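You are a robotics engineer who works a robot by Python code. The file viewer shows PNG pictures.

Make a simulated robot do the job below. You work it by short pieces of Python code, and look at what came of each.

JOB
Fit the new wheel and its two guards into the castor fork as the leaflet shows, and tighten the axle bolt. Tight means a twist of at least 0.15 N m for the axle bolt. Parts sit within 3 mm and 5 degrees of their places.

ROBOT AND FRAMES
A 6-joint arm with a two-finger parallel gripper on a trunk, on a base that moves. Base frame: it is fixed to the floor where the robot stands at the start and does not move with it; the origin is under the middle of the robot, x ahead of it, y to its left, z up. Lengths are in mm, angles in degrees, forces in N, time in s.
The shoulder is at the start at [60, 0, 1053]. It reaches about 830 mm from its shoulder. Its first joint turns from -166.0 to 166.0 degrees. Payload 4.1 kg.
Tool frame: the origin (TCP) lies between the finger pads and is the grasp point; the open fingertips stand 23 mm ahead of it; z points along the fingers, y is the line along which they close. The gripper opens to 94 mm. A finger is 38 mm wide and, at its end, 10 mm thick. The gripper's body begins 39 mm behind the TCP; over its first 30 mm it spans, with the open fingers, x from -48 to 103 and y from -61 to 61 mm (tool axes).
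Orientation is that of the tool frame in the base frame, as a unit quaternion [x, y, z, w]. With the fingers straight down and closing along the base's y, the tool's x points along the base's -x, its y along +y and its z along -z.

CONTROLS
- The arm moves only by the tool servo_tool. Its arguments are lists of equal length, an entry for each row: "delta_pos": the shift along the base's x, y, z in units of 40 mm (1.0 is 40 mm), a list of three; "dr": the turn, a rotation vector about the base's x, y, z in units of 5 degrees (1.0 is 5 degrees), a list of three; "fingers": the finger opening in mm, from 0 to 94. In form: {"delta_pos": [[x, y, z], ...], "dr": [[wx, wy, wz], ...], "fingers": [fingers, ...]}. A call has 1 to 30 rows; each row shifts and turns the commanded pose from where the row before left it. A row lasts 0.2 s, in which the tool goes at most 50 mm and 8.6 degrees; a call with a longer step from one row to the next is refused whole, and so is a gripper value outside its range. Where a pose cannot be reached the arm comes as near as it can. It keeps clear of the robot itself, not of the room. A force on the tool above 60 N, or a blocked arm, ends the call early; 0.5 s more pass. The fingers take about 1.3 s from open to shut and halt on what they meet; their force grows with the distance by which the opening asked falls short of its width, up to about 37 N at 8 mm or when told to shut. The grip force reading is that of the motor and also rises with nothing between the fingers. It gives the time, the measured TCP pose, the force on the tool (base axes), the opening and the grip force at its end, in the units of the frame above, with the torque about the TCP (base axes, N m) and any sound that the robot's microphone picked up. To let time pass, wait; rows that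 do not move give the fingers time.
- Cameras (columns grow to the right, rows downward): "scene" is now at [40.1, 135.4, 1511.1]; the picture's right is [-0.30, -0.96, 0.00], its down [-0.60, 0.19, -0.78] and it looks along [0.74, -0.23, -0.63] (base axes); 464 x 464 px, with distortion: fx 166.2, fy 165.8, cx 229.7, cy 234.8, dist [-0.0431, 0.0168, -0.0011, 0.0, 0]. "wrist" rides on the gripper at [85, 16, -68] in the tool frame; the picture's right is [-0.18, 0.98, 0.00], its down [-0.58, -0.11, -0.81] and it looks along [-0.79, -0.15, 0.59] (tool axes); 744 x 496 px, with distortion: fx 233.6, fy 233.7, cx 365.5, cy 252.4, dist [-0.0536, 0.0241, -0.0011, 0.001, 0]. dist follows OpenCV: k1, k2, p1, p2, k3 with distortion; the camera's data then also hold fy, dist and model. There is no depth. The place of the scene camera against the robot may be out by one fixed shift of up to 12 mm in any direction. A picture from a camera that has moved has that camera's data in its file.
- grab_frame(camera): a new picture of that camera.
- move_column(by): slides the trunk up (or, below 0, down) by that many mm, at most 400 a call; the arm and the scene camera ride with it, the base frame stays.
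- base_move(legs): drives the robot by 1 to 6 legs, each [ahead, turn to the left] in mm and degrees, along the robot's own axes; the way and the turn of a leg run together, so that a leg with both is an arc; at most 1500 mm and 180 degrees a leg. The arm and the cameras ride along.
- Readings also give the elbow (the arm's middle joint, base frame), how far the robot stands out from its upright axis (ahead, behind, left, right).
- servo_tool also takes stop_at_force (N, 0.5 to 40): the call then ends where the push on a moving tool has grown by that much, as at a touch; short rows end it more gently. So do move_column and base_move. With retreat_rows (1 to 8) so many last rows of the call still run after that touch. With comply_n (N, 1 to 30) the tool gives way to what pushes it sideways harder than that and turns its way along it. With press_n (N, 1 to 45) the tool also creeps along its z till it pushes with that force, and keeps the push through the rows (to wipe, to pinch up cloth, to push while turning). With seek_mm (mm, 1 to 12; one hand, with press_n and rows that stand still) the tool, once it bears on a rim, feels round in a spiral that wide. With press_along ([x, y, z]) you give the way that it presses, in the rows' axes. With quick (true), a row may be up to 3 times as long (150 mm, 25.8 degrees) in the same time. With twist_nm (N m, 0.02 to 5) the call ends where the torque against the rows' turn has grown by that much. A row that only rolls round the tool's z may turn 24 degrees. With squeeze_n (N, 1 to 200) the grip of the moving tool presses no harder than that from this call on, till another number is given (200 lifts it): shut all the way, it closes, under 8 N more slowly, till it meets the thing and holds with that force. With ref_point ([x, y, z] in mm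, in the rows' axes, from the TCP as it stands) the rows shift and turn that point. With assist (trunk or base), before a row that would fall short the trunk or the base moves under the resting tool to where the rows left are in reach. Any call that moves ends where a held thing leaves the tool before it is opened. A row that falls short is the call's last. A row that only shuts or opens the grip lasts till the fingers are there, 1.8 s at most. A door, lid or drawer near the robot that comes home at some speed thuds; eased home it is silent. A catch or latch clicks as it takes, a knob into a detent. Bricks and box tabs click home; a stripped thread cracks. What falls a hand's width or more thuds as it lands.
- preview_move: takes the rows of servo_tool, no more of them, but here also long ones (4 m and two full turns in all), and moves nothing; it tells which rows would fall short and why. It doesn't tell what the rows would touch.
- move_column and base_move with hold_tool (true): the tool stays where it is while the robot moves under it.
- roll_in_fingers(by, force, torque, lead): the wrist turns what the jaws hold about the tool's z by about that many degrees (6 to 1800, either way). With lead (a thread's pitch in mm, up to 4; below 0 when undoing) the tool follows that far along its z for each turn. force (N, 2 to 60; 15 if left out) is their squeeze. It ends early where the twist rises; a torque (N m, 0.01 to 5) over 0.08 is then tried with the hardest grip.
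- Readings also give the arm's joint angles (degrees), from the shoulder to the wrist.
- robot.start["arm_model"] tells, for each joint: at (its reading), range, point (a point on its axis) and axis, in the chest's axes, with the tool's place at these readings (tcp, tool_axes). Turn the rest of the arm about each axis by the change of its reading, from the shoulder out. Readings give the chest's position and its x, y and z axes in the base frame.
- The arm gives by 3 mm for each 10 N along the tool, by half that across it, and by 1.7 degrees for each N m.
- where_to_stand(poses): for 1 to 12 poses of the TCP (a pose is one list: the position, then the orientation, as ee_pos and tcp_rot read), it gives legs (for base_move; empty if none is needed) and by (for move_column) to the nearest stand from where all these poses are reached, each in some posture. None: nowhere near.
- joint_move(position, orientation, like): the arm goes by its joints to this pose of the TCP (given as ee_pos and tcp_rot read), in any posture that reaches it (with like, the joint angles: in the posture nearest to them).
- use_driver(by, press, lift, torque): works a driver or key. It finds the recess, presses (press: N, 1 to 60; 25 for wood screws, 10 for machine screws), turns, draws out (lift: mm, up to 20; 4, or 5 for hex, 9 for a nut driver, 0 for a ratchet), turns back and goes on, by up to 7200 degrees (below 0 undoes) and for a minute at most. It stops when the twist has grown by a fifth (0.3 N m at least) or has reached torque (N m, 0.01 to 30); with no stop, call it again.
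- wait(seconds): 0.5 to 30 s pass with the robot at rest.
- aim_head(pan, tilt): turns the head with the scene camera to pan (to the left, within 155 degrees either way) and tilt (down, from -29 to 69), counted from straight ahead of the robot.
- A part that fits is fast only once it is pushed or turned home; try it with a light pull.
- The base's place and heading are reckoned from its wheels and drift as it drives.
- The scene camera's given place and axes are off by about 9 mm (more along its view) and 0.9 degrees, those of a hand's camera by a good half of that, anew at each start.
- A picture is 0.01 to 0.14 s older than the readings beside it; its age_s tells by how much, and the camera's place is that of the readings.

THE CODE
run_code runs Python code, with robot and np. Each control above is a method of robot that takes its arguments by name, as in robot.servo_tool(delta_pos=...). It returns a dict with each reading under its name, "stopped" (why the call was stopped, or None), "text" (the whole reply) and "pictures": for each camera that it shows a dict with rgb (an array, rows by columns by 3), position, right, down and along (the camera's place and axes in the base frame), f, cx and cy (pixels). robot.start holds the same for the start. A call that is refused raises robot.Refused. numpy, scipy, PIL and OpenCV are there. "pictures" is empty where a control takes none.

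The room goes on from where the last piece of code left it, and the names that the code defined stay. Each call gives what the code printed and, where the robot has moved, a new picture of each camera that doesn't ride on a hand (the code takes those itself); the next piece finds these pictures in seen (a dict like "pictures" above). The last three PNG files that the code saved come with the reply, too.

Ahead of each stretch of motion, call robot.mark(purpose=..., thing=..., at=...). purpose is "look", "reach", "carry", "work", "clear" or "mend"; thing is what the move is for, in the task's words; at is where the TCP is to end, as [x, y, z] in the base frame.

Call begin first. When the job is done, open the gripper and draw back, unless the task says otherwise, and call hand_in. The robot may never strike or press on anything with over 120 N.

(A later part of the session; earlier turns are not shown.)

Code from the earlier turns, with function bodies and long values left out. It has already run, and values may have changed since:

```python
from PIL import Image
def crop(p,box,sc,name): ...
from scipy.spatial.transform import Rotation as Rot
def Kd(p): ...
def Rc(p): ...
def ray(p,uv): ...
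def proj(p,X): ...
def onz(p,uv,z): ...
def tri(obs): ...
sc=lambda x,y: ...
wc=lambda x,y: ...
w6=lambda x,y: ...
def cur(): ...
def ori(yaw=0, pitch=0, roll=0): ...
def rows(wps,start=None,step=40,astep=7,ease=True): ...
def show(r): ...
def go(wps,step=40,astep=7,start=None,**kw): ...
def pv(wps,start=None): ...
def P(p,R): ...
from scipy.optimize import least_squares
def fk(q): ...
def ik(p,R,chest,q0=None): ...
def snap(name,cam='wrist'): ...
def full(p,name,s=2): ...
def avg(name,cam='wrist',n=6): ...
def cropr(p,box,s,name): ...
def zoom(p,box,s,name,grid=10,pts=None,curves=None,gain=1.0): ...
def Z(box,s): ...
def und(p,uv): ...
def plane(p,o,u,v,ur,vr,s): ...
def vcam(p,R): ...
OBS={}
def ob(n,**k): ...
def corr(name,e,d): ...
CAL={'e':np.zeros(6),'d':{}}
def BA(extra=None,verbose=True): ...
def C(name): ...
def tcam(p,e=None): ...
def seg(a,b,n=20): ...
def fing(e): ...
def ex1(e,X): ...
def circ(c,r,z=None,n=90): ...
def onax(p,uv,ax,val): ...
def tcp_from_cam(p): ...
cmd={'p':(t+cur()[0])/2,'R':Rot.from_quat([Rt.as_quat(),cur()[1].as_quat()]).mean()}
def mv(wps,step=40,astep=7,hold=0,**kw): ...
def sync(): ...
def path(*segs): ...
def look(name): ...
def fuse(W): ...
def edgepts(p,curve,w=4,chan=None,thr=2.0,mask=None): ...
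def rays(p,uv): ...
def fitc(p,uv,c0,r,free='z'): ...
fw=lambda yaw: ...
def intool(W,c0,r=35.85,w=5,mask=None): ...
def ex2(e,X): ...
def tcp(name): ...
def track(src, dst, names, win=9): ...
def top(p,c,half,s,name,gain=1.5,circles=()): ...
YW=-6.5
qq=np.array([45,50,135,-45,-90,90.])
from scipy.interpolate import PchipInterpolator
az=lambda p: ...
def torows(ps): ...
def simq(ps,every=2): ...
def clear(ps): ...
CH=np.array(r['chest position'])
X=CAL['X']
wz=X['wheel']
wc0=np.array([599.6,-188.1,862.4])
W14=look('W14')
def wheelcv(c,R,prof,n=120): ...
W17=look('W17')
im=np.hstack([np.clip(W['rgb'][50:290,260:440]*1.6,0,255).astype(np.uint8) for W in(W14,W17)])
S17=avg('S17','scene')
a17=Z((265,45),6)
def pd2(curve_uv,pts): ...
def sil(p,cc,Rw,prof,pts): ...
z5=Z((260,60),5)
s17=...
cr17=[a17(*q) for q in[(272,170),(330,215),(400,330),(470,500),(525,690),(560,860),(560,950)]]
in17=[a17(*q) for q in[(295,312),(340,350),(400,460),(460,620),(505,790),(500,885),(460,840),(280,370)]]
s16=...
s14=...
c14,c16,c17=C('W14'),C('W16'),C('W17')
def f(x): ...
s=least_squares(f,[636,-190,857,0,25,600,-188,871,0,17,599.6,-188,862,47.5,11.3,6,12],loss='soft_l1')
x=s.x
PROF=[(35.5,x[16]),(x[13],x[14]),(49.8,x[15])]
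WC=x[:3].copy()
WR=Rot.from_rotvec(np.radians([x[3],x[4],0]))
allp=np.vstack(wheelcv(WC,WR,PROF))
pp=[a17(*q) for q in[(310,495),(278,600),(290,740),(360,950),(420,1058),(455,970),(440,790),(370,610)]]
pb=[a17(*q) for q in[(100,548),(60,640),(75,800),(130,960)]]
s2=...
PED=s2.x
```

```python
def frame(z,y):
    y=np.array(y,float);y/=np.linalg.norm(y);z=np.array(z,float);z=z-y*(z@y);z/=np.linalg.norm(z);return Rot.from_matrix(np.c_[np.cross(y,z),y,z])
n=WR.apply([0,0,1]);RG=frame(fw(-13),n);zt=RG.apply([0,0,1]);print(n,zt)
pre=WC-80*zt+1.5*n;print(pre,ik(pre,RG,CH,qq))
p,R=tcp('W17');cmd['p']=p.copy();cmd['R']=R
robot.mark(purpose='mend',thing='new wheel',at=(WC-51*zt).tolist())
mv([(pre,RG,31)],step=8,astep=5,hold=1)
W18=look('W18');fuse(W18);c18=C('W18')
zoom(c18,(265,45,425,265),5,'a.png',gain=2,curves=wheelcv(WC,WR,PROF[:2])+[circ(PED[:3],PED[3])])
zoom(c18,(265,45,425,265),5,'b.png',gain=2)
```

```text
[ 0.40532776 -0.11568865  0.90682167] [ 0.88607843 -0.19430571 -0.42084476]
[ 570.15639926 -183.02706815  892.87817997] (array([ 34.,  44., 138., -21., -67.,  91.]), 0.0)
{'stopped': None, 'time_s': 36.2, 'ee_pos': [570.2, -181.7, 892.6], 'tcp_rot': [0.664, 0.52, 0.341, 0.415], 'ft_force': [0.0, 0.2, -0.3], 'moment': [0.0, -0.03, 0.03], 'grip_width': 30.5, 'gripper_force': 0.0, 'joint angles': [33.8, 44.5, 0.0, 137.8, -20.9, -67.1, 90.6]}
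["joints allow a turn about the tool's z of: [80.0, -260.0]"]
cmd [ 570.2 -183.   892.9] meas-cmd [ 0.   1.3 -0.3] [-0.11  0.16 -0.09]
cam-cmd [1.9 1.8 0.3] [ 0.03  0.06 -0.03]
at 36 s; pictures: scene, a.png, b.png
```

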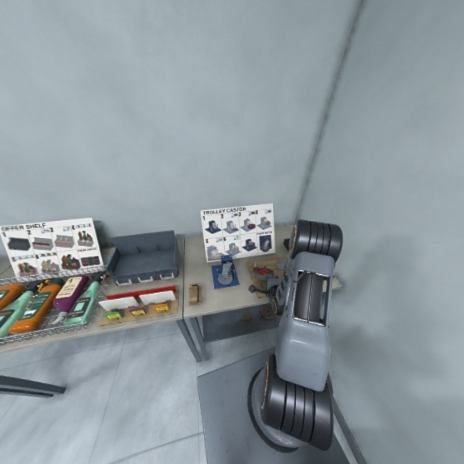

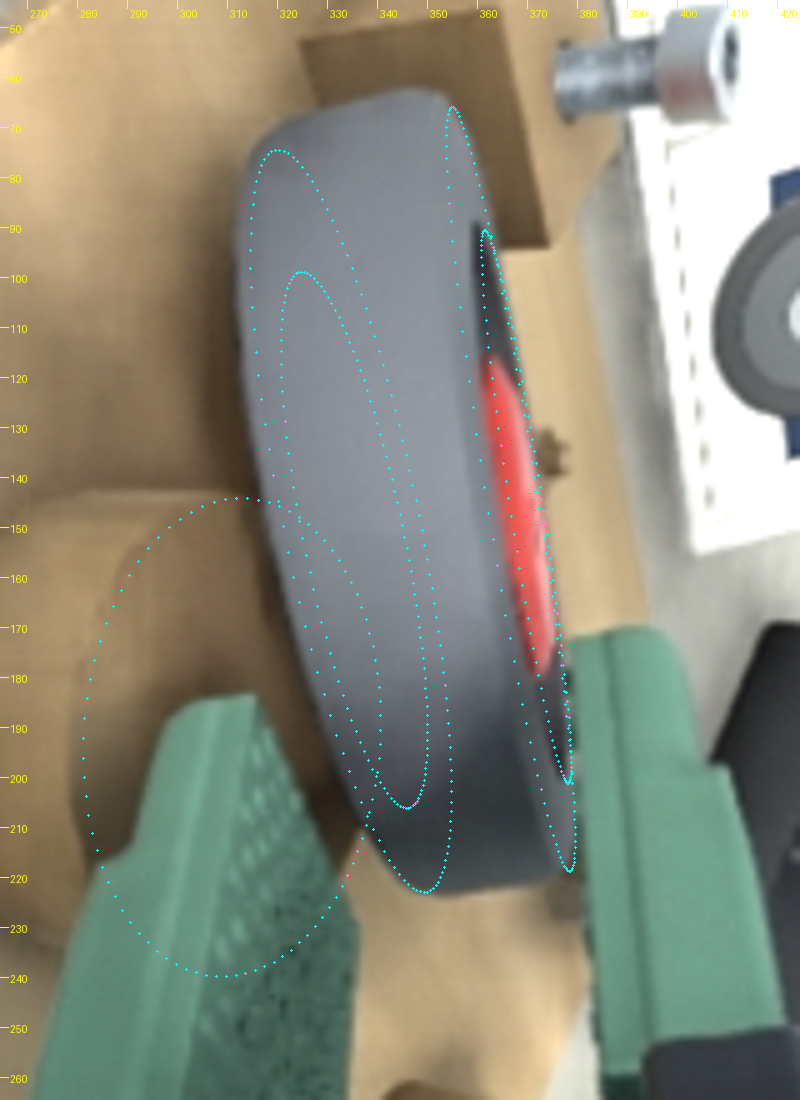

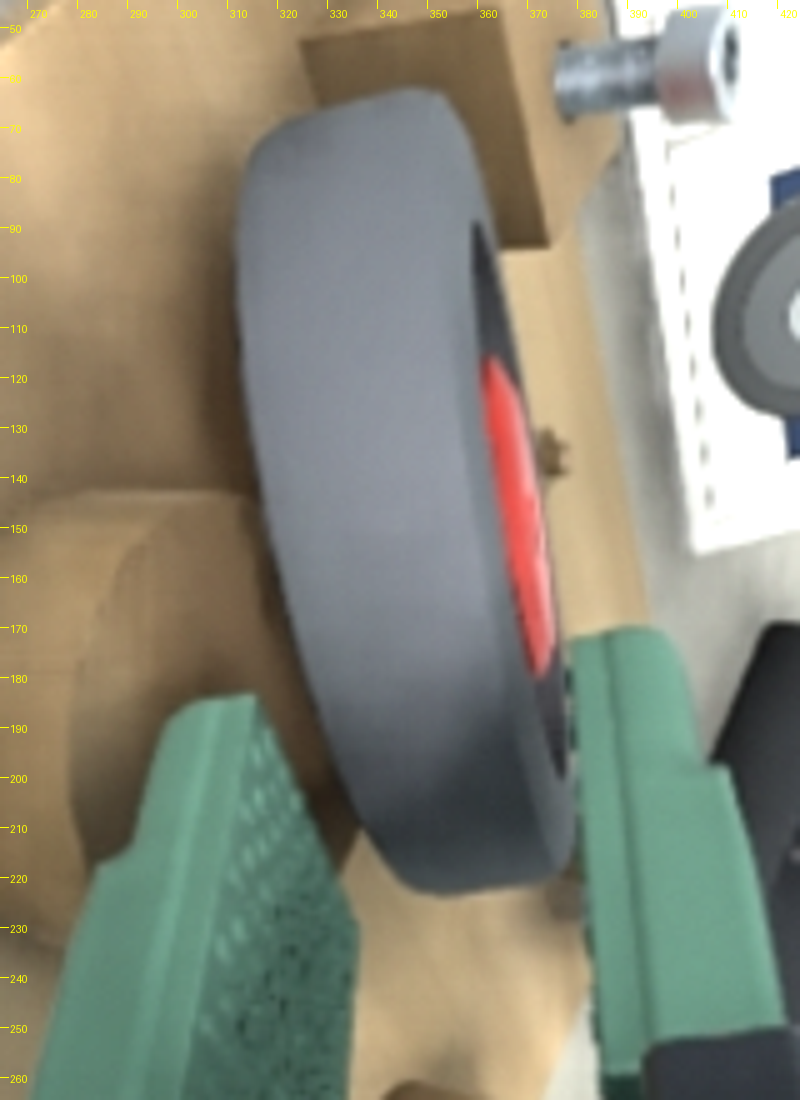

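```python
from scipy.spatial import ConvexHull
a18=Z((265,45),5)
s18=[a18(*q) for q in[(255,145),(300,115),(380,92),(420,87),(450,102),(475,160),(236,260),(248,440),(290,640),(350,810),(410,885),(450,896),(530,886),(570,855)]]
in18=[a18(*q) for q in[(476,220),(472,270),(484,400),(520,620),(548,745),(565,778),(564,700),(520,400),(497,275)]]
RT0=Rot.from_euler('x',-90,degrees=True)  # wheel z -> tool y
def wheel_in_tool(W,spts,ipts,x0):
    tc=tcam(W)
    def f(x):
        Rw=Rot.from_rotvec(np.radians([x[3],0,x[4]]))*RT0
        r=sil(tc,x[:3],Rw,PROF,spts)
        if len(ipts): r=np.r_[r,pd2(proj(tc,x[:3]+Rw.apply(circ([0,0,12],35.5,n=180))),np.array(ipts))]
        return r
    s=least_squares(f,x0,loss='soft_l1',f_scale=.5);return s.x.round(2),round(float(np.abs(s.fun).mean()),2)
xw,_=wheel_in_tool(W18,s18,in18,[0,-1.5,80,0,0]);print(xw,_)
pp=[a18(*q) for q in[(230,490),(170,512),(115,575),(80,670),(69,760),(85,850)]]
s2=least_squares(lambda y:pd2(proj(c18,circ(y,29.8,n=180)),np.array(pp)),PED[:3]);print(s2.x.round(1))
p,R=tcp('W18');print('wheel',p+R.apply(xw[:3]))
```

```text
[-0.08 -2.2  78.51 -0.94 -0.36] 0.35
[ 597.  -189.   850.8]
wheel [ 639.70483161 -196.62461087  857.76151021]
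at 36 s; pictures: none, as the robot has not moved
```

```python
cmd['p']=p.copy();cmd['R']=R
t=lambda v:p+R.apply(v)
mv(path((t([0,-.9,5]),None,31,5),(t([0,-.9,21]),None,31,4),(t([0,-.7,28.5]),None,31,1.5)),hold=1,stop_at_force=3)
W19=look('W19');fuse(W19)
zoom(C('W19'),(255,55,425,285),5,'b.png',gain=2)
```

```text
{'stopped': "stopped in row 7: the force on the tool changed by as much as was asked; the commanded pose now lies on the row's line, as far along as the tool got", 'time_s': 38.1, 'ee_pos': [586.6, -185.8, 884.3], 'tcp_rot': [0.664, 0.52, 0.342, 0.415], 'ft_force': [-0.1, 0.6, 0.9], 'moment': [-0.02, -0.04, 0.04], 'grip_width': 30.4, 'gripper_force': 0.0, 'joint angles': [32.4, 46.8, 0.0, 134.1, -19.9, -65.9, 91.1]}
["joints allow a turn about the tool's z of: [80.0, -260.0]", "stopped in row 7: the force on the tool changed by as much as was asked; the commanded pose now lies on the row's line, as far along as the tool got"]
cmd [ 596.1 -187.   880.2] meas-cmd [-9.5  1.2  4.1] [-0.04 -0.01  0.01]
cam-cmd [ 0.7  0.6 -0.3] [ 0.08 -0.04 -0.05]
at 38 s; pictures: scene, b.png
```

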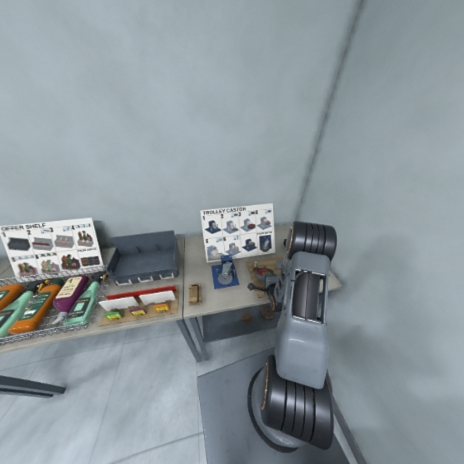

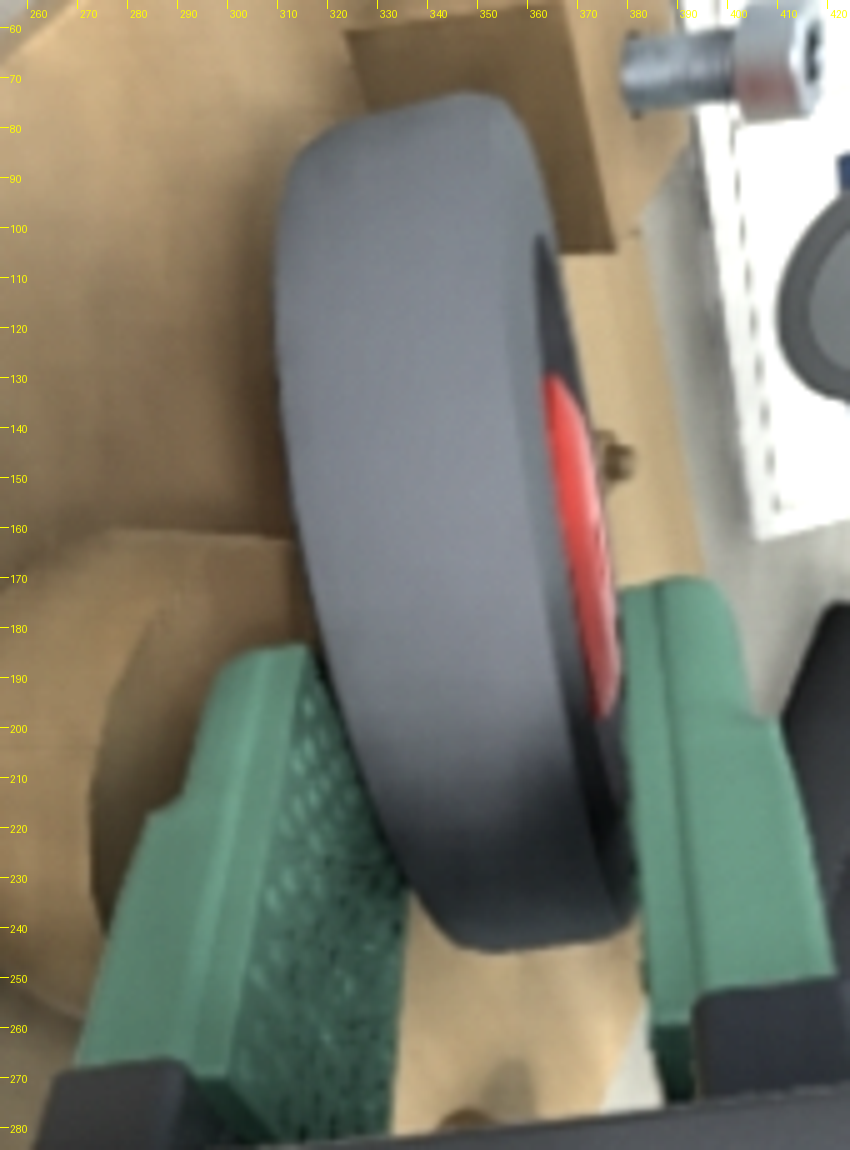

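```python
p,R=tcp('W19');cmd['p']=p.copy();cmd['R']=R
mv(path((p+1.5*fw(-13)+[0,0,.7],None,31,2),(p+12*fw(-13)+[0,0,.8],None,31,2.2)),hold=1,stop_at_force=3.5)
W20=look('W20');fuse(W20)
zoom(C('W20'),(255,55,425,285),5,'b.png',gain=2)
```

```text
{'stopped': None, 'time_s': 39.8, 'ee_pos': [598.5, -189.9, 884.2], 'tcp_rot': [0.665, 0.52, 0.342, 0.414], 'ft_force': [-1.3, 0.0, -0.9], 'moment': [0.01, 0.02, 0.0], 'grip_width': 30.6, 'gripper_force': 0.6, 'joint angles': [31.9, 46.9, 0.0, 132.2, -19.6, -64.1, 91.8]}
["joints allow a turn about the tool's z of: [80.0, -260.0]"]
cmd [ 598.6 -188.2  885. ] meas-cmd [-0.1 -1.7 -0.8] [0.07 0.13 0.02]
cam-cmd [-1.8 -0.5 -0.2] [ 0.02  0.01 -0.03]
at 40 s; pictures: scene, b.png
```

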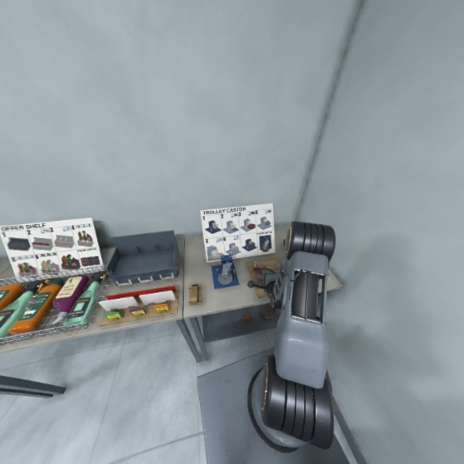

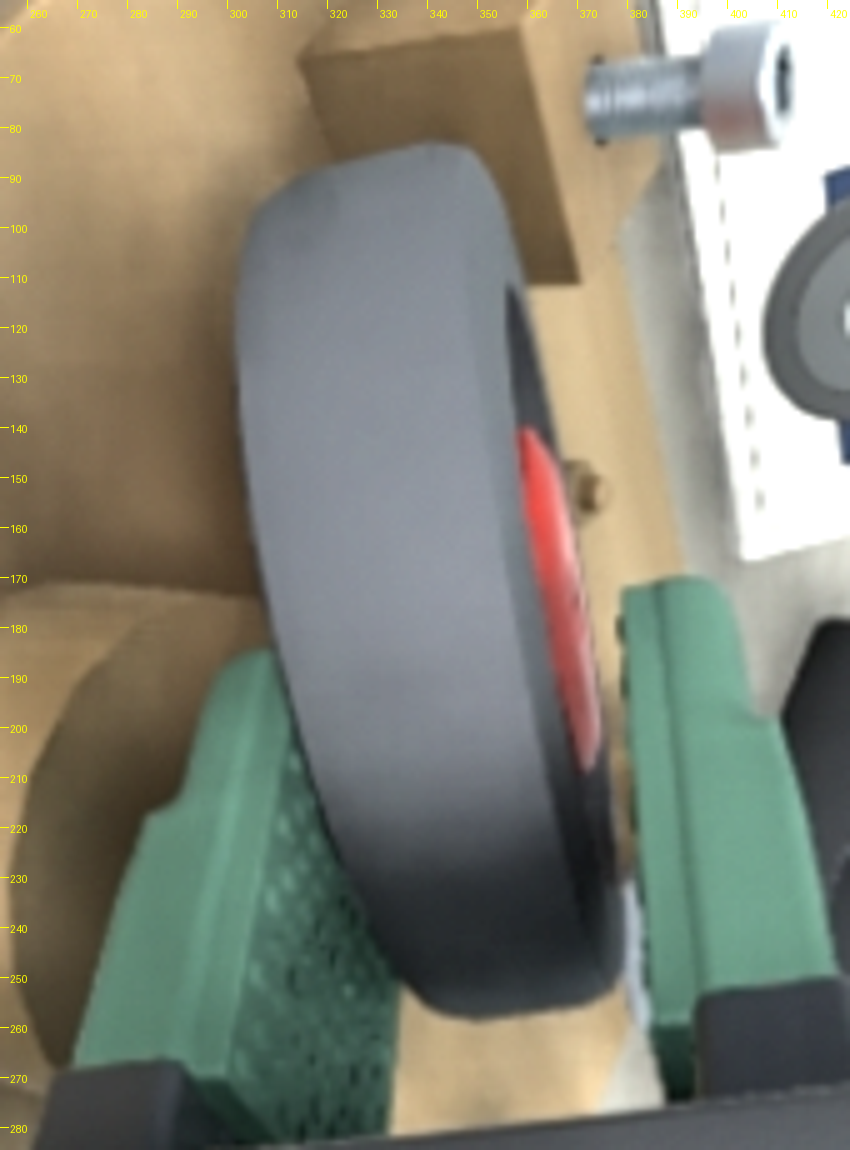

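```python
a20=Z((255,55),5)
s20=[a20(*q) for q in[(255,208),(305,174),(390,149),(435,142),(475,155),(505,215),(235,330),(250,530),(300,740),(360,905),(420,1000),(475,1019),(570,1008),(618,985)]]
in20=[a20(*q) for q in[(510,283),(508,330),(522,470),(560,730),(590,880),(608,905),(610,830),(560,470),(532,330)]]
xw,_=wheel_in_tool(W20,s20,in20,[0,-4,50,0,0]);print(xw,_)
```

```text
[-1.16 -4.32 49.84  1.02  0.28] 0.59
at 40 s; pictures: none, as the robot has not moved
```

```python
mv([(cmd['p'],None,0)],hold=3,squeeze_n=26)
W21=look('W21');fuse(W21)
def auto_wheel(W,x0,w=6):
    tc=tcam(W);x=np.array(x0,float)
    for it,ww in enumerate((w,3,2)):
        Rw=Rot.from_rotvec(np.radians([x[3],0,x[4]]))*RT0
        P3=np.vstack(wheelcv(x[:3],Rw,PROF,n=120));uv=proj(tc,P3);h=ConvexHull(uv).vertices
        m=(uv[h,1]<168)|((uv[h,1]>235)&(uv[h,0]>342)&(uv[h,0]<368))|((uv[h,0]<325)&(uv[h,1]<225))
        pts=edgepts(tc,P3[h],w=ww,mask=m);x,e=wheel_in_tool(W,pts,[],x)
    return x,e,len(pts)
print(auto_wheel(W20,xw));x21=auto_wheel(W21,[-1,0,50,0,0]);print(x21)
def showw(W,x,name='b.png',box=(255,55,425,285),s=5,gain=2):
    Rw=Rot.from_rotvec(np.radians([x[3],0,x[4]]))*RT0
    zoom(tcam(W),box,s,name,gain=gain,curves=wheelcv(x[:3],Rw,PROF[1:2],n=60))
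showw(W21,x21[0])
```

```text
{'stopped': None, 'time_s': 41.1, 'ee_pos': [598.5, -189.8, 884.5], 'tcp_rot': [0.665, 0.52, 0.342, 0.413], 'ft_force': [0.1, -0.7, -0.2], 'moment': [0.02, 0.09, -0.02], 'grip_width': 24.3, 'gripper_force': 21.2, 'joint angles': [31.8, 46.7, 0.0, 132.3, -19.6, -63.8, 91.9]}
['mean force: [-0.28, 0.13, -0.18]', "joints allow a turn about the tool's z of: [80.0, -260.0]"]
cmd [ 598.6 -188.2  885. ] meas-cmd [-0.1 -1.6 -0.5] [0.15 0.19 0.05]
cam-cmd [-0.2 -1.4  0.1] [0.16 0.27 0.14]
(array([-1.29, -4.07, 49.96,  1.16,  0.13]), 0.38, 70)
(array([ 4.72,  3.89, 42.58, -0.41, -2.3 ]), 0.51, 61)
at 41 s; pictures: scene, b.png
```

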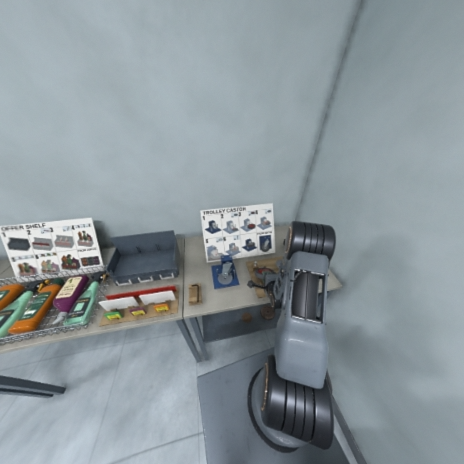

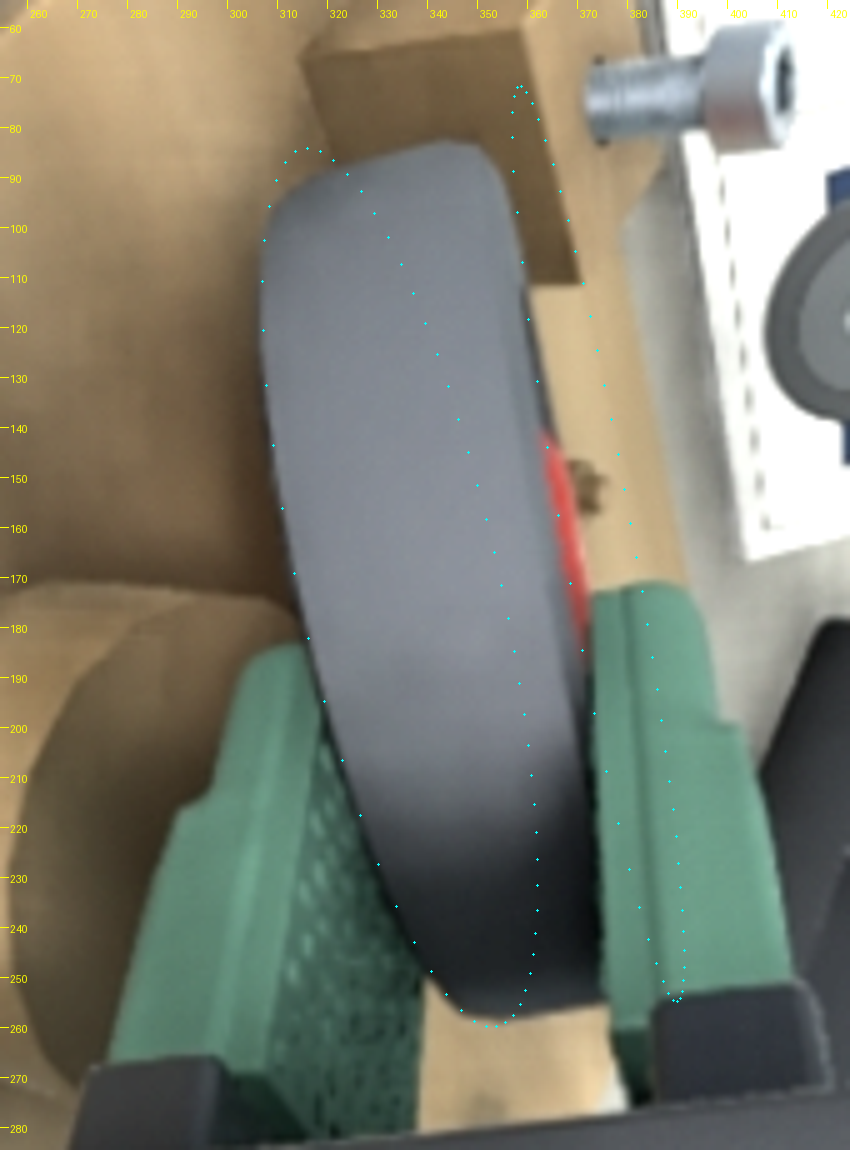

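```python
x21=auto_wheel(W21,[-1.2,-1.6,50,2.6,0],w=3);print(x21)
cmd['p']=cmd['p']+[-.4,-1.1,-.3]
robot.mark(purpose='carry',thing='new wheel',at=[607,-11,885])
R1=ori(-11,77,90);c1_=np.array([634,-195,876.])
mv([(c1_-50*R1.apply([0,0,1]),R1,0)],step=4,astep=3,hold=3)
W22=look('W22');fuse(W22)
x22=auto_wheel(W22,x21[0],w=4);print(x22);showw(W22,x22[0])
```

```text
(array([-1.47, -2.24, 49.59,  3.27, -0.07]), 0.3, 75)
{'stopped': None, 'time_s': 42.8, 'ee_pos': [585.6, -186.3, 888.4], 'tcp_rot': [0.604, 0.497, 0.397, 0.48], 'ft_force': [-0.2, 0.9, -1.8], 'moment': [0.0, 0.08, 0.0], 'grip_width': 24.3, 'gripper_force': 22.3, 'joint angles': [34.4, 53.4, 0.0, 132.7, -23.0, -82.6, 87.7]}
['mean force: [-0.04, -0.05, -1.3]', "joints allow a turn about the tool's z of: [80.0, -260.0]"]
cmd [ 586.2 -185.7  887.2] meas-cmd [-0.6 -0.6  1.2] [ 0.13 -0.09  0.01]
cam-cmd [-0.9  0.2 -0.4] [ 0.12 -0.2   0.05]
(array([-1.43, -2.24, 49.58,  3.28,  0.06]), 0.22, 75)
at 43 s; pictures: scene, b.png
```

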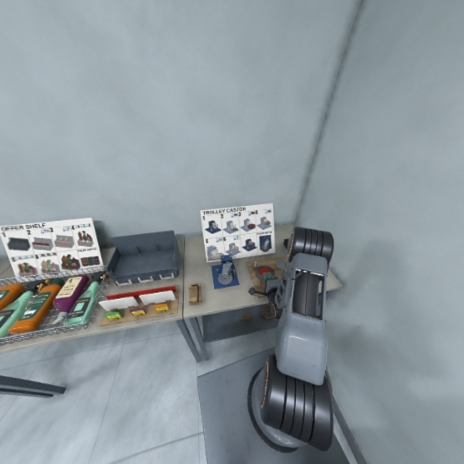

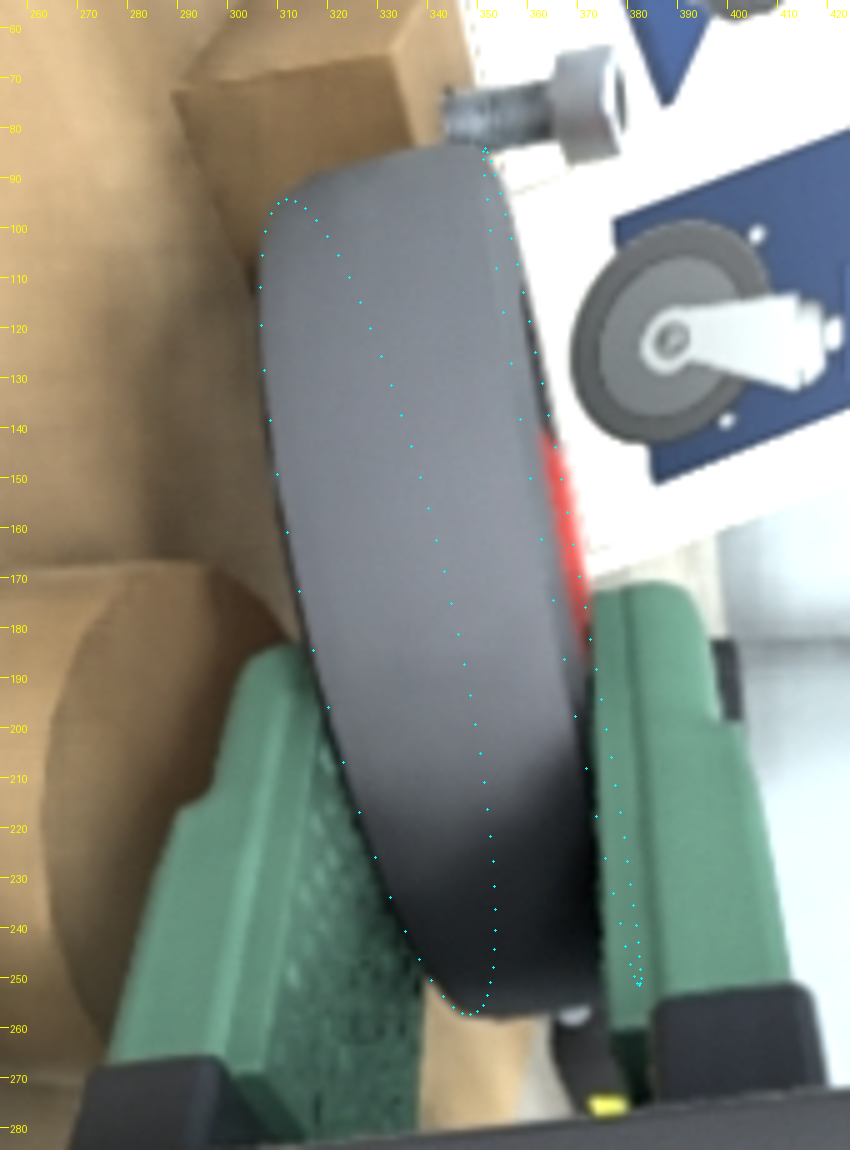

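```python
XW=x22[0][:3].copy()
def wp(cen,yaw,pitch=93.2):
    R=ori(yaw,pitch,90);return np.array(cen,float)-R.apply(XW),R
Hh=np.array([665.3,4.7,887.])
kn=np.array([[*(cmd['p']+cmd['R'].apply(XW)),-11,77],[620,-168,888,-6,90],[602,-90,890,6,93.2],[*(Hh-76*fw(20)),15,93.2]])
sp=PchipInterpolator([0,.33,.65,1],kn)
ss=lambda n:(lambda u:.5*u+.5*(3*u**2-2*u**3))(np.linspace(0,1,n+1)[1:])
PS=[(*wp(v[:3],v[3],v[4]),0) for v in sp(ss(14))]
A=torows(PS);simq(PS,3);pr=robot.preview_move(**A)['text'];print(pr)
if pr.startswith('every'):
    mv(A,hold=2)
    W23=look('W23');fuse(W23);x23=auto_wheel(W23,x22[0],w=3);print(x23)
    U=X['up'];G=[665.3,4.7,871.5]
    zoom(C('W23'),(255,0,445,230),5,'a.png',gain=1.8,curves=[circ(U,15,n=40),circ(G,36,n=60)],pts=[X['pinR'],X['pinL'],X['sL'],X['sR']])
```

```text
max step 22.236751801229996 3.8261787763195394 14
0 [ 584. -185.  888.] [ 35.  55. 132. -23. -86.  87.] 0.0 low [ 533. -204.  850.]
3 [ 575. -171.  890.] [ 35.  60. 132. -28. -98.  85.] 0.0 low [ 502. -161.  845.]
6 [ 560. -128.  890.] [  34.   63.  133.  -36. -106.   80.] 0.0 low [ 490. -129.  839.]
9 [549. -74. 889.] [  29.   65.  136.  -41. -110.   76.] 0.0 low [481. -85. 837.]
12 [546. -40. 887.] [  24.   66.  137.  -42. -111.   75.] 0.0 low [479. -56. 835.]
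13 [546. -33. 886.] [  23.   66.  137.  -42. -111.   75.] 0.0 low [479. -51. 835.]
every row is in reach
{'stopped': None, 'time_s': 46.1, 'ee_pos': [545.4, -33.9, 884.9], 'tcp_rot': [0.417, 0.545, 0.576, 0.444], 'ft_force': [0.3, -0.8, -2.1], 'moment': [0.03, 0.1, 0.0], 'grip_width': 24.3, 'gripper_force': 22.1, 'joint angles': [23.5, 66.8, 0.0, 136.8, -42.0, -111.5, 74.3]}
['mean force: [-0.31, 0.15, -1.44]', "joints allow a turn about the tool's z of: [90.0, -240.0]"]
cmd [545.6 -32.8 886.5] meas-cmd [-0.2 -1.1 -1.6] [-0.17 -0.17 -0.06]
cam-cmd [ 0.1  0.3 -0.8] [-0.17 -0.23  0.1 ]
(array([-1.69, -3.21, 50.06,  4.2 ,  0.6 ]), 0.63, 70)
at 46 s; pictures: scene, a.png
```

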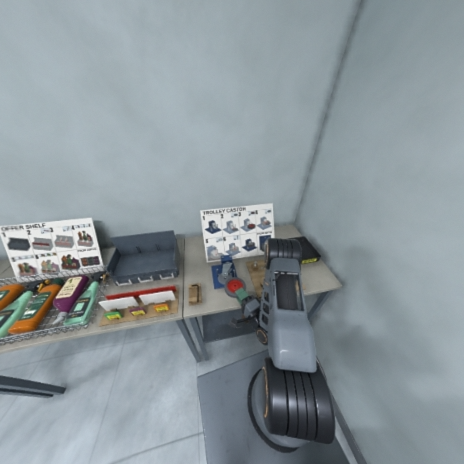

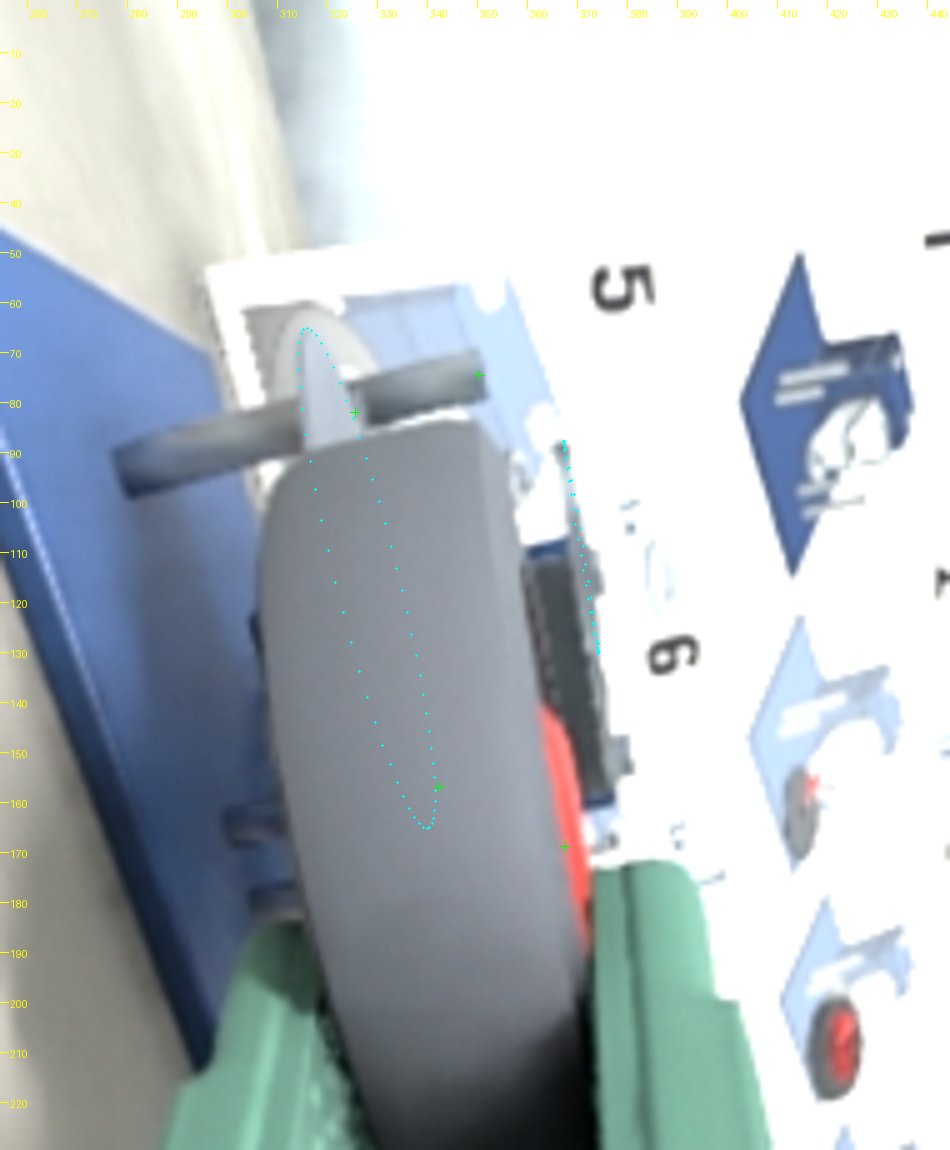

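```python
a23=Z((255,0),5)
ob('pinL',W23=a23(481,374));ob('sL',W23=a23(362,410));ob('pinR',W23=a23(572,846));del OBS['pinR']['W23']
ob('lfbl',W23=a23(203,265));ob('jigbl',W23=a23(212,356))
zoom(C('W23'),(295,55,395,175),10,'a.png',gain=1.25)
zoom(C('W23'),(205,20,265,70),12,'c.png',gain=1.25,pts=[X['jigfl']])
im=np.hstack([np.clip(W['rgb'][70:270,295:385]*1.5,0,255).astype(np.uint8) for W in(W22,W23)])
Image.fromarray(im).resize((im.shape[1]*6,im.shape[0]*6),Image.BICUBIC).save('b.png')
```

```text
at 46 s; pictures: a.png, c.png, b.png
```

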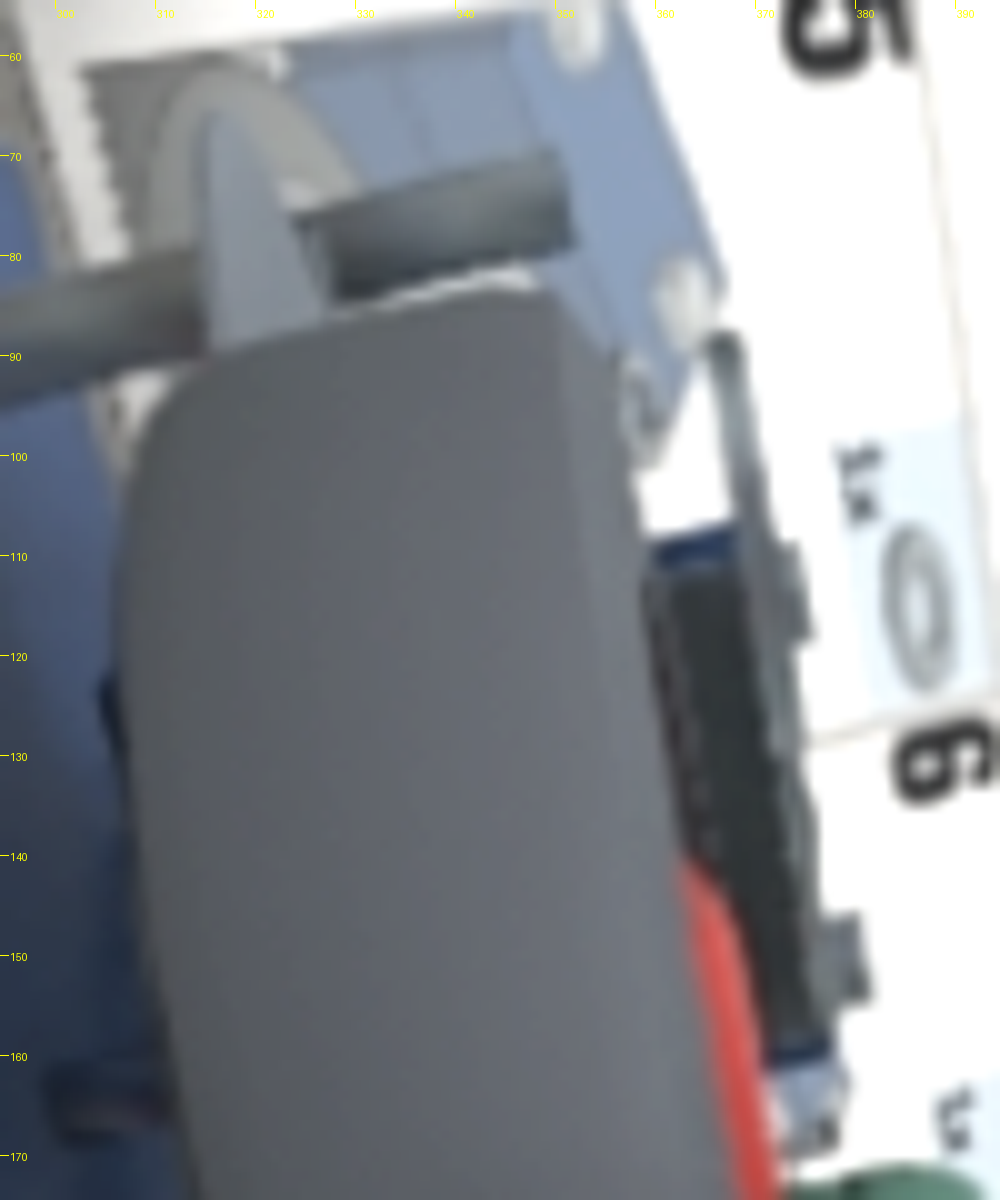

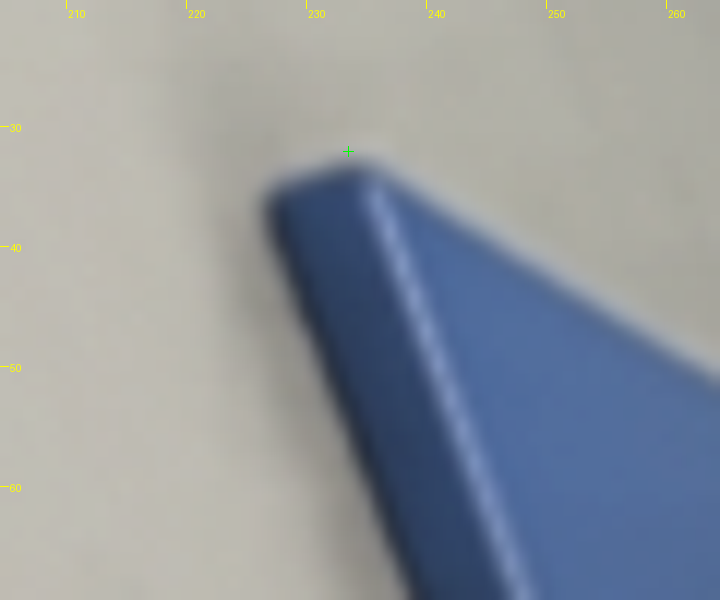

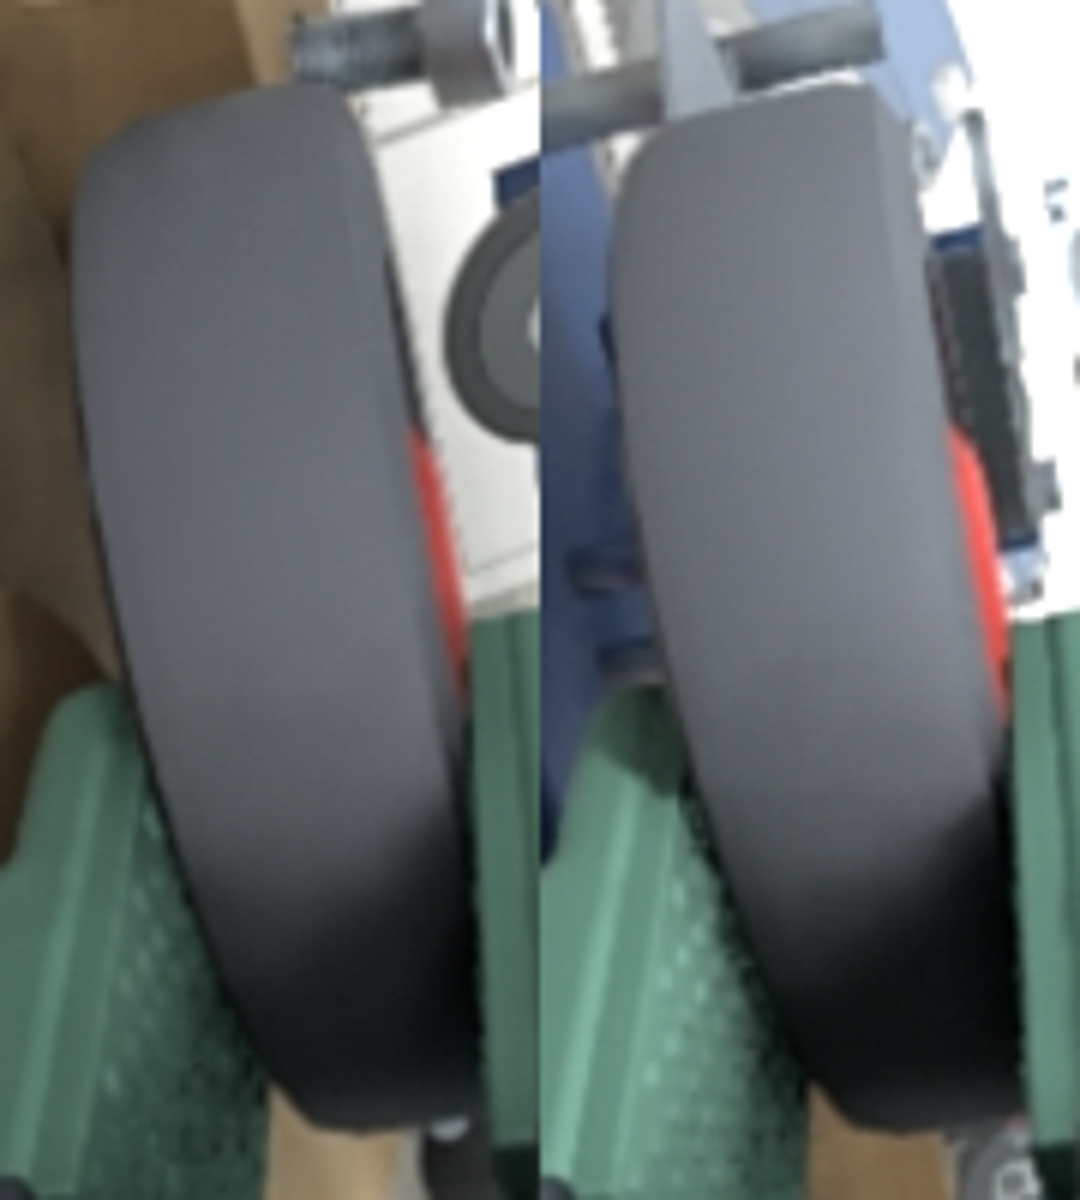

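```python
ob('jigfl',W23=Z((205,20),12)(362,158))
for k in('bolt','blk1'): OBS[k].pop('W17',None)
BA(ex2,False);X=CAL['X']
for k in('up','lo','gA','sR','sL','pinR','pinL'):print(k,X[k].round(1))
p,R=tcp('W23');c=C('W23');print('tcp',p.round(2),cmd['p'],'wheel',(p+R.apply(XW)).round(2),'axis',(R*Rot.from_rotvec(np.radians([3.3,0,0]))).apply([0,1,0]).round(3))
z10=Z((295,55),10)
def onvert(p,uv,Q):
    o,v=ray(p,uv);t=((np.array(Q)[:2]-o[:2])@v[:2])/(v[:2]@v[:2]);return (o+t*v).round(2)
print('leg',onvert(c,z10(727,480),X['up']),onvert(c,z10(765,480),X['up']),'hub top',onvert(c,z10(766,1080),p+R.apply(XW)))
```

```text
e [ 1.03  5.26 -5.92  0.04  0.21  0.73] [0.41 0.32 0.49 0.1  0.09 0.09] cost 49.8
{}
up [665.2   4.8 905.4]
lo [665.2   4.7 869.3]
gA [665.7   4.6 871.5]
sR [683.7 -31.  871.8]
sL [696.5  29.5 871.8]
pinR [682.2 -46.9 893. ]
pinL [713.   30.2 892.9]
tcp [545.47 -33.29 884.93] [545.57654033 -32.75685949 886.46887709] wheel [593.76 -21.76 885.54] axis [-0.001  0.003  1.   ]
leg [665.71  10.17 902.82] [665.67   9.58 905.75] hub top [595.93 -14.78 898.68]
at 46 s; pictures: none, as the robot has not moved
```

```python
cmd['p']=p.copy();cmd['R']=R
Hh=np.array([665.4,4.7,887.2]);YP=-10
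c0_=p+R.apply(XW)
kn=np.array([[*c0_,15],[*(Hh-69*fw(19)),13.5],[*(Hh-38*fw(9)),1],[*(Hh-12*fw(YP)),YP]])
sp=PchipInterpolator([0,.12,.58,1],kn)
PS=[(*wp(v[:3],v[3],93.3),0) for v in sp(ss(13))]
A=torows(PS);simq(PS,4);pr=robot.preview_move(**A)['text'];print(pr)
print(ik(Hh-90*fw(YP),ori(YP,90,90),CH,qq))
if pr.startswith('every'):
    mv(A,hold=2,stop_at_force=3)
    W24=look('W24');fuse(W24)
    zoom(C('W24'),(255,55,445,285),5,'a.png',gain=1.6,curves=[circ(X['up'],15,n=40),circ(G,36,n=60)],pts=[X['pinR'],X['pinL'],X['sL'],X['sR']])
    full(W24,'w.png')
```

```text
max step 8.259608410664214 2.9115178124436336 13
0 [548. -31. 886.] [  22.   66.  137.  -40. -112.   75.] 0.0 low [481. -49. 834.]
4 [565. -14. 887.] [  11.   66.  137.  -20. -115.   82.] 0.0 low [496. -23. 835.]
8 [588.   6. 887.] [  -4.   65.  134.    8. -113.   92.] 0.0 low [519.  10. 835.]
12 [605.  17. 887.] [ -11.   64.  131.   22. -107.   96.] 0.0 low [537.  29. 835.]
every row is in reach
(array([ -13.,   63.,  136.,   25., -108.,   98.]), 0.0)
{'stopped': None, 'time_s': 50.0, 'ee_pos': [604.9, 17.6, 886.8], 'tcp_rot': [0.526, 0.44, 0.47, 0.556], 'ft_force': [-0.2, -0.5, -2.3], 'moment': [0.04, 0.05, 0.03], 'grip_width': 24.3, 'gripper_force': 22.1, 'joint angles': [-11.1, 64.3, 0.0, 130.8, 21.9, -107.5, 95.9]}
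['mean force: [-0.09, -0.07, -1.51]', "joints allow a turn about the tool's z of: [70.0, -260.0]"]
cmd [605.   16.8 886.6] meas-cmd [-0.1  0.8  0.2] [ 0.27 -0.17  0.14]
cam-cmd [-0.1  1.   1.5] [ 0.31 -0.18  0.25]
at 50 s; pictures: scene, a.png, w.png
```

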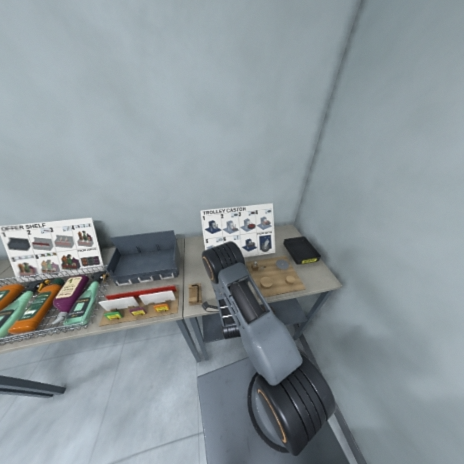

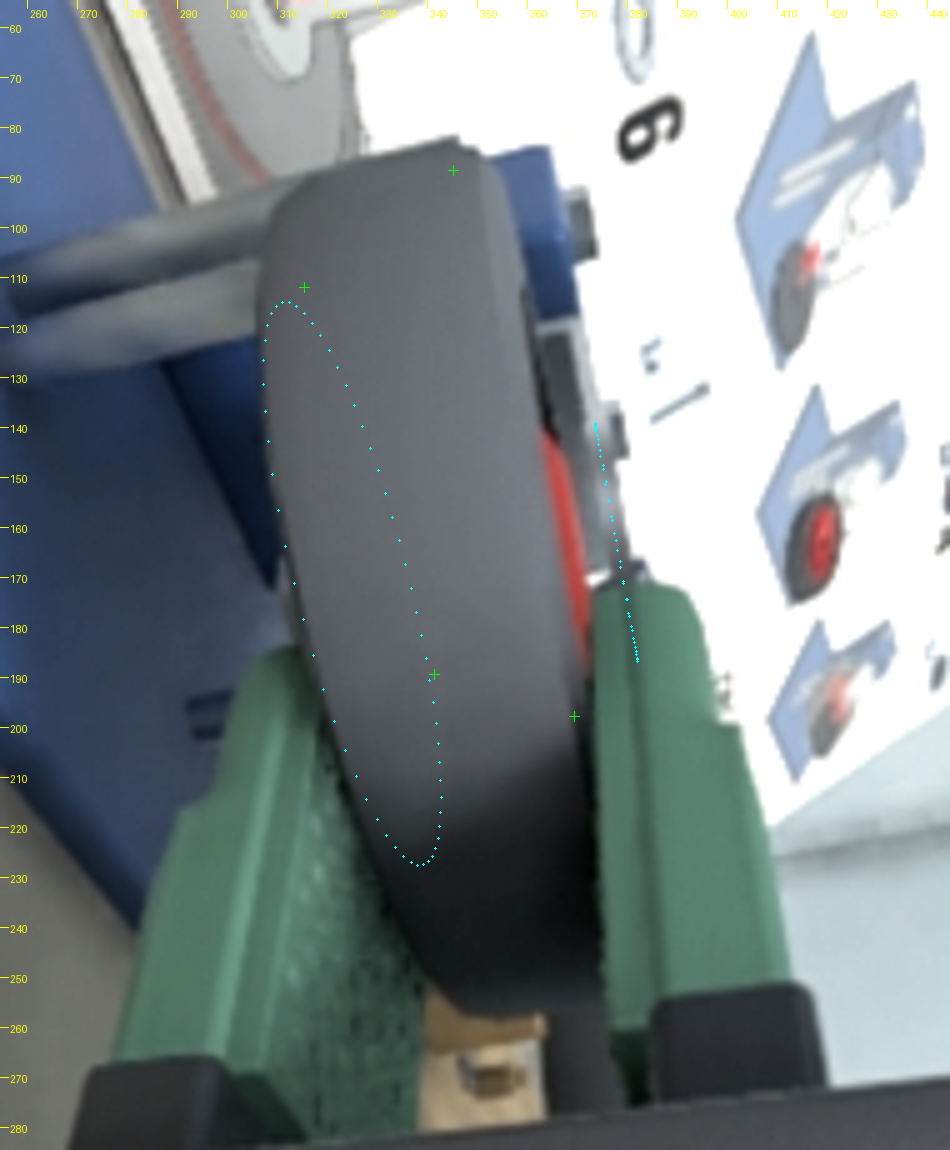

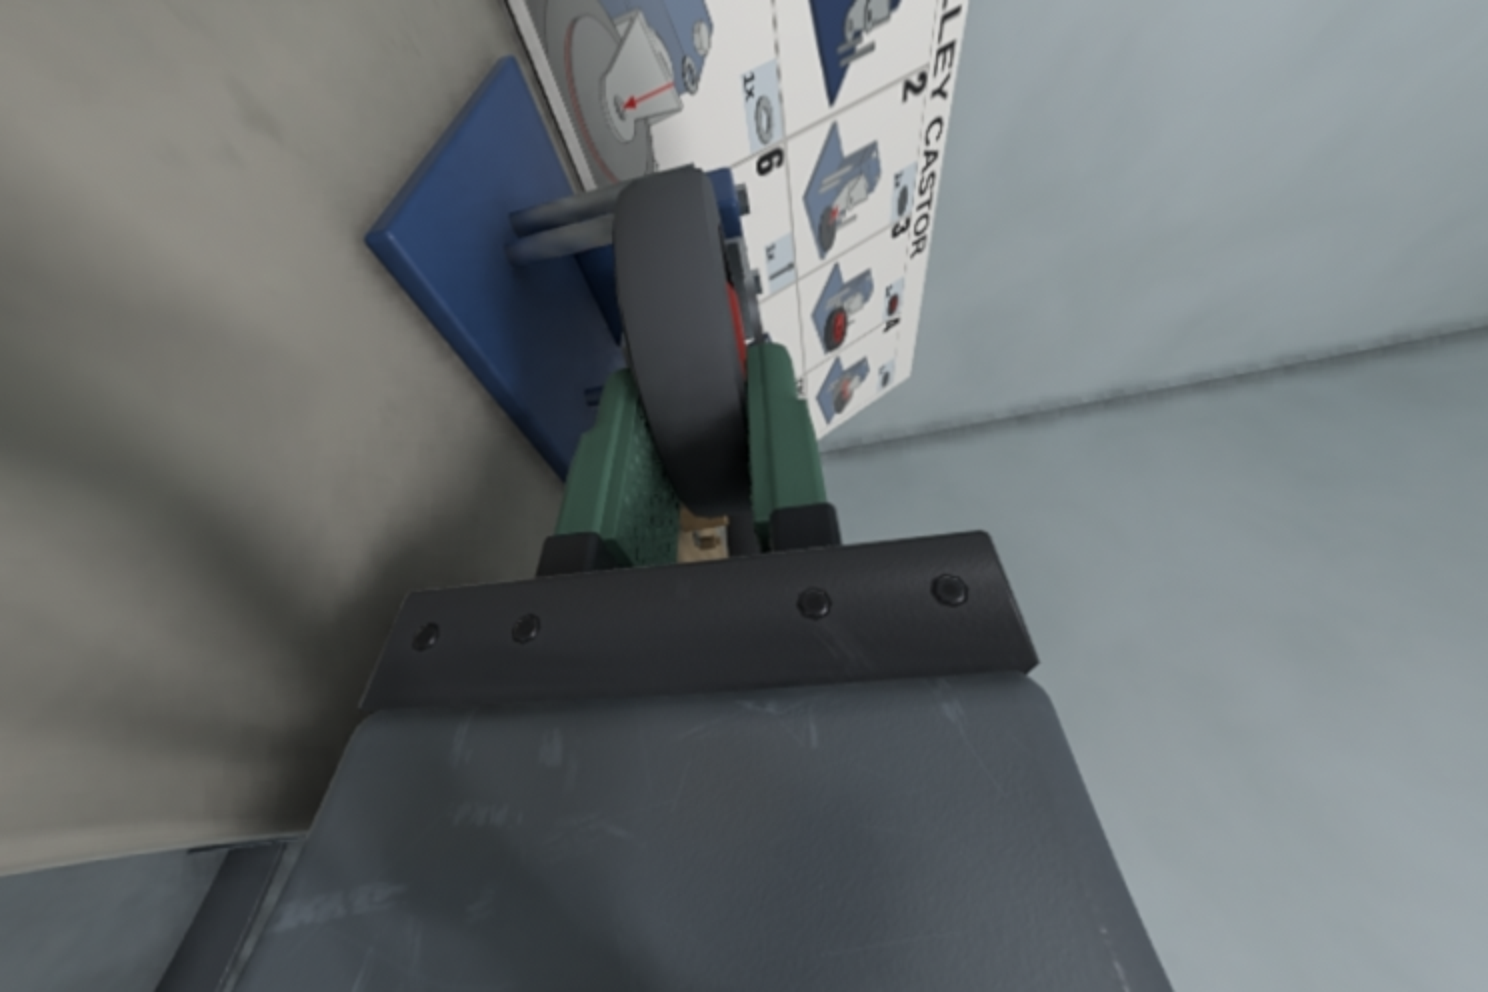

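```python
def tiles(p,pts,name,h=10,s=12,gain=1.4):
    # small enlarged windows round predicted points; returns a converter per tile
    ims=[];cv_=[]
    for i,Xp in enumerate(pts):
        u,v=proj(p,Xp)[0];bx=(int(u)-h,int(v)-h,int(u)+h,int(v)+h)
        zoom(p,bx,s,'/tmp/t.bmp',grid=5,pts=[Xp],gain=gain);ims.append(np.array(Image.open('/tmp/t.bmp')));cv_.append(bx)
    Image.fromarray(np.hstack(ims)).save(name)
    return lambda x,y:Z(cv_[int(x//(2*h*s))],s)(x%(2*h*s),y)
tl=tiles(C('W24'),[X[k] for k in('jigfl','jigbl','pinL')],'a.png',h=12,s=14)
```

```text
at 50 s; pictures: a.png
```

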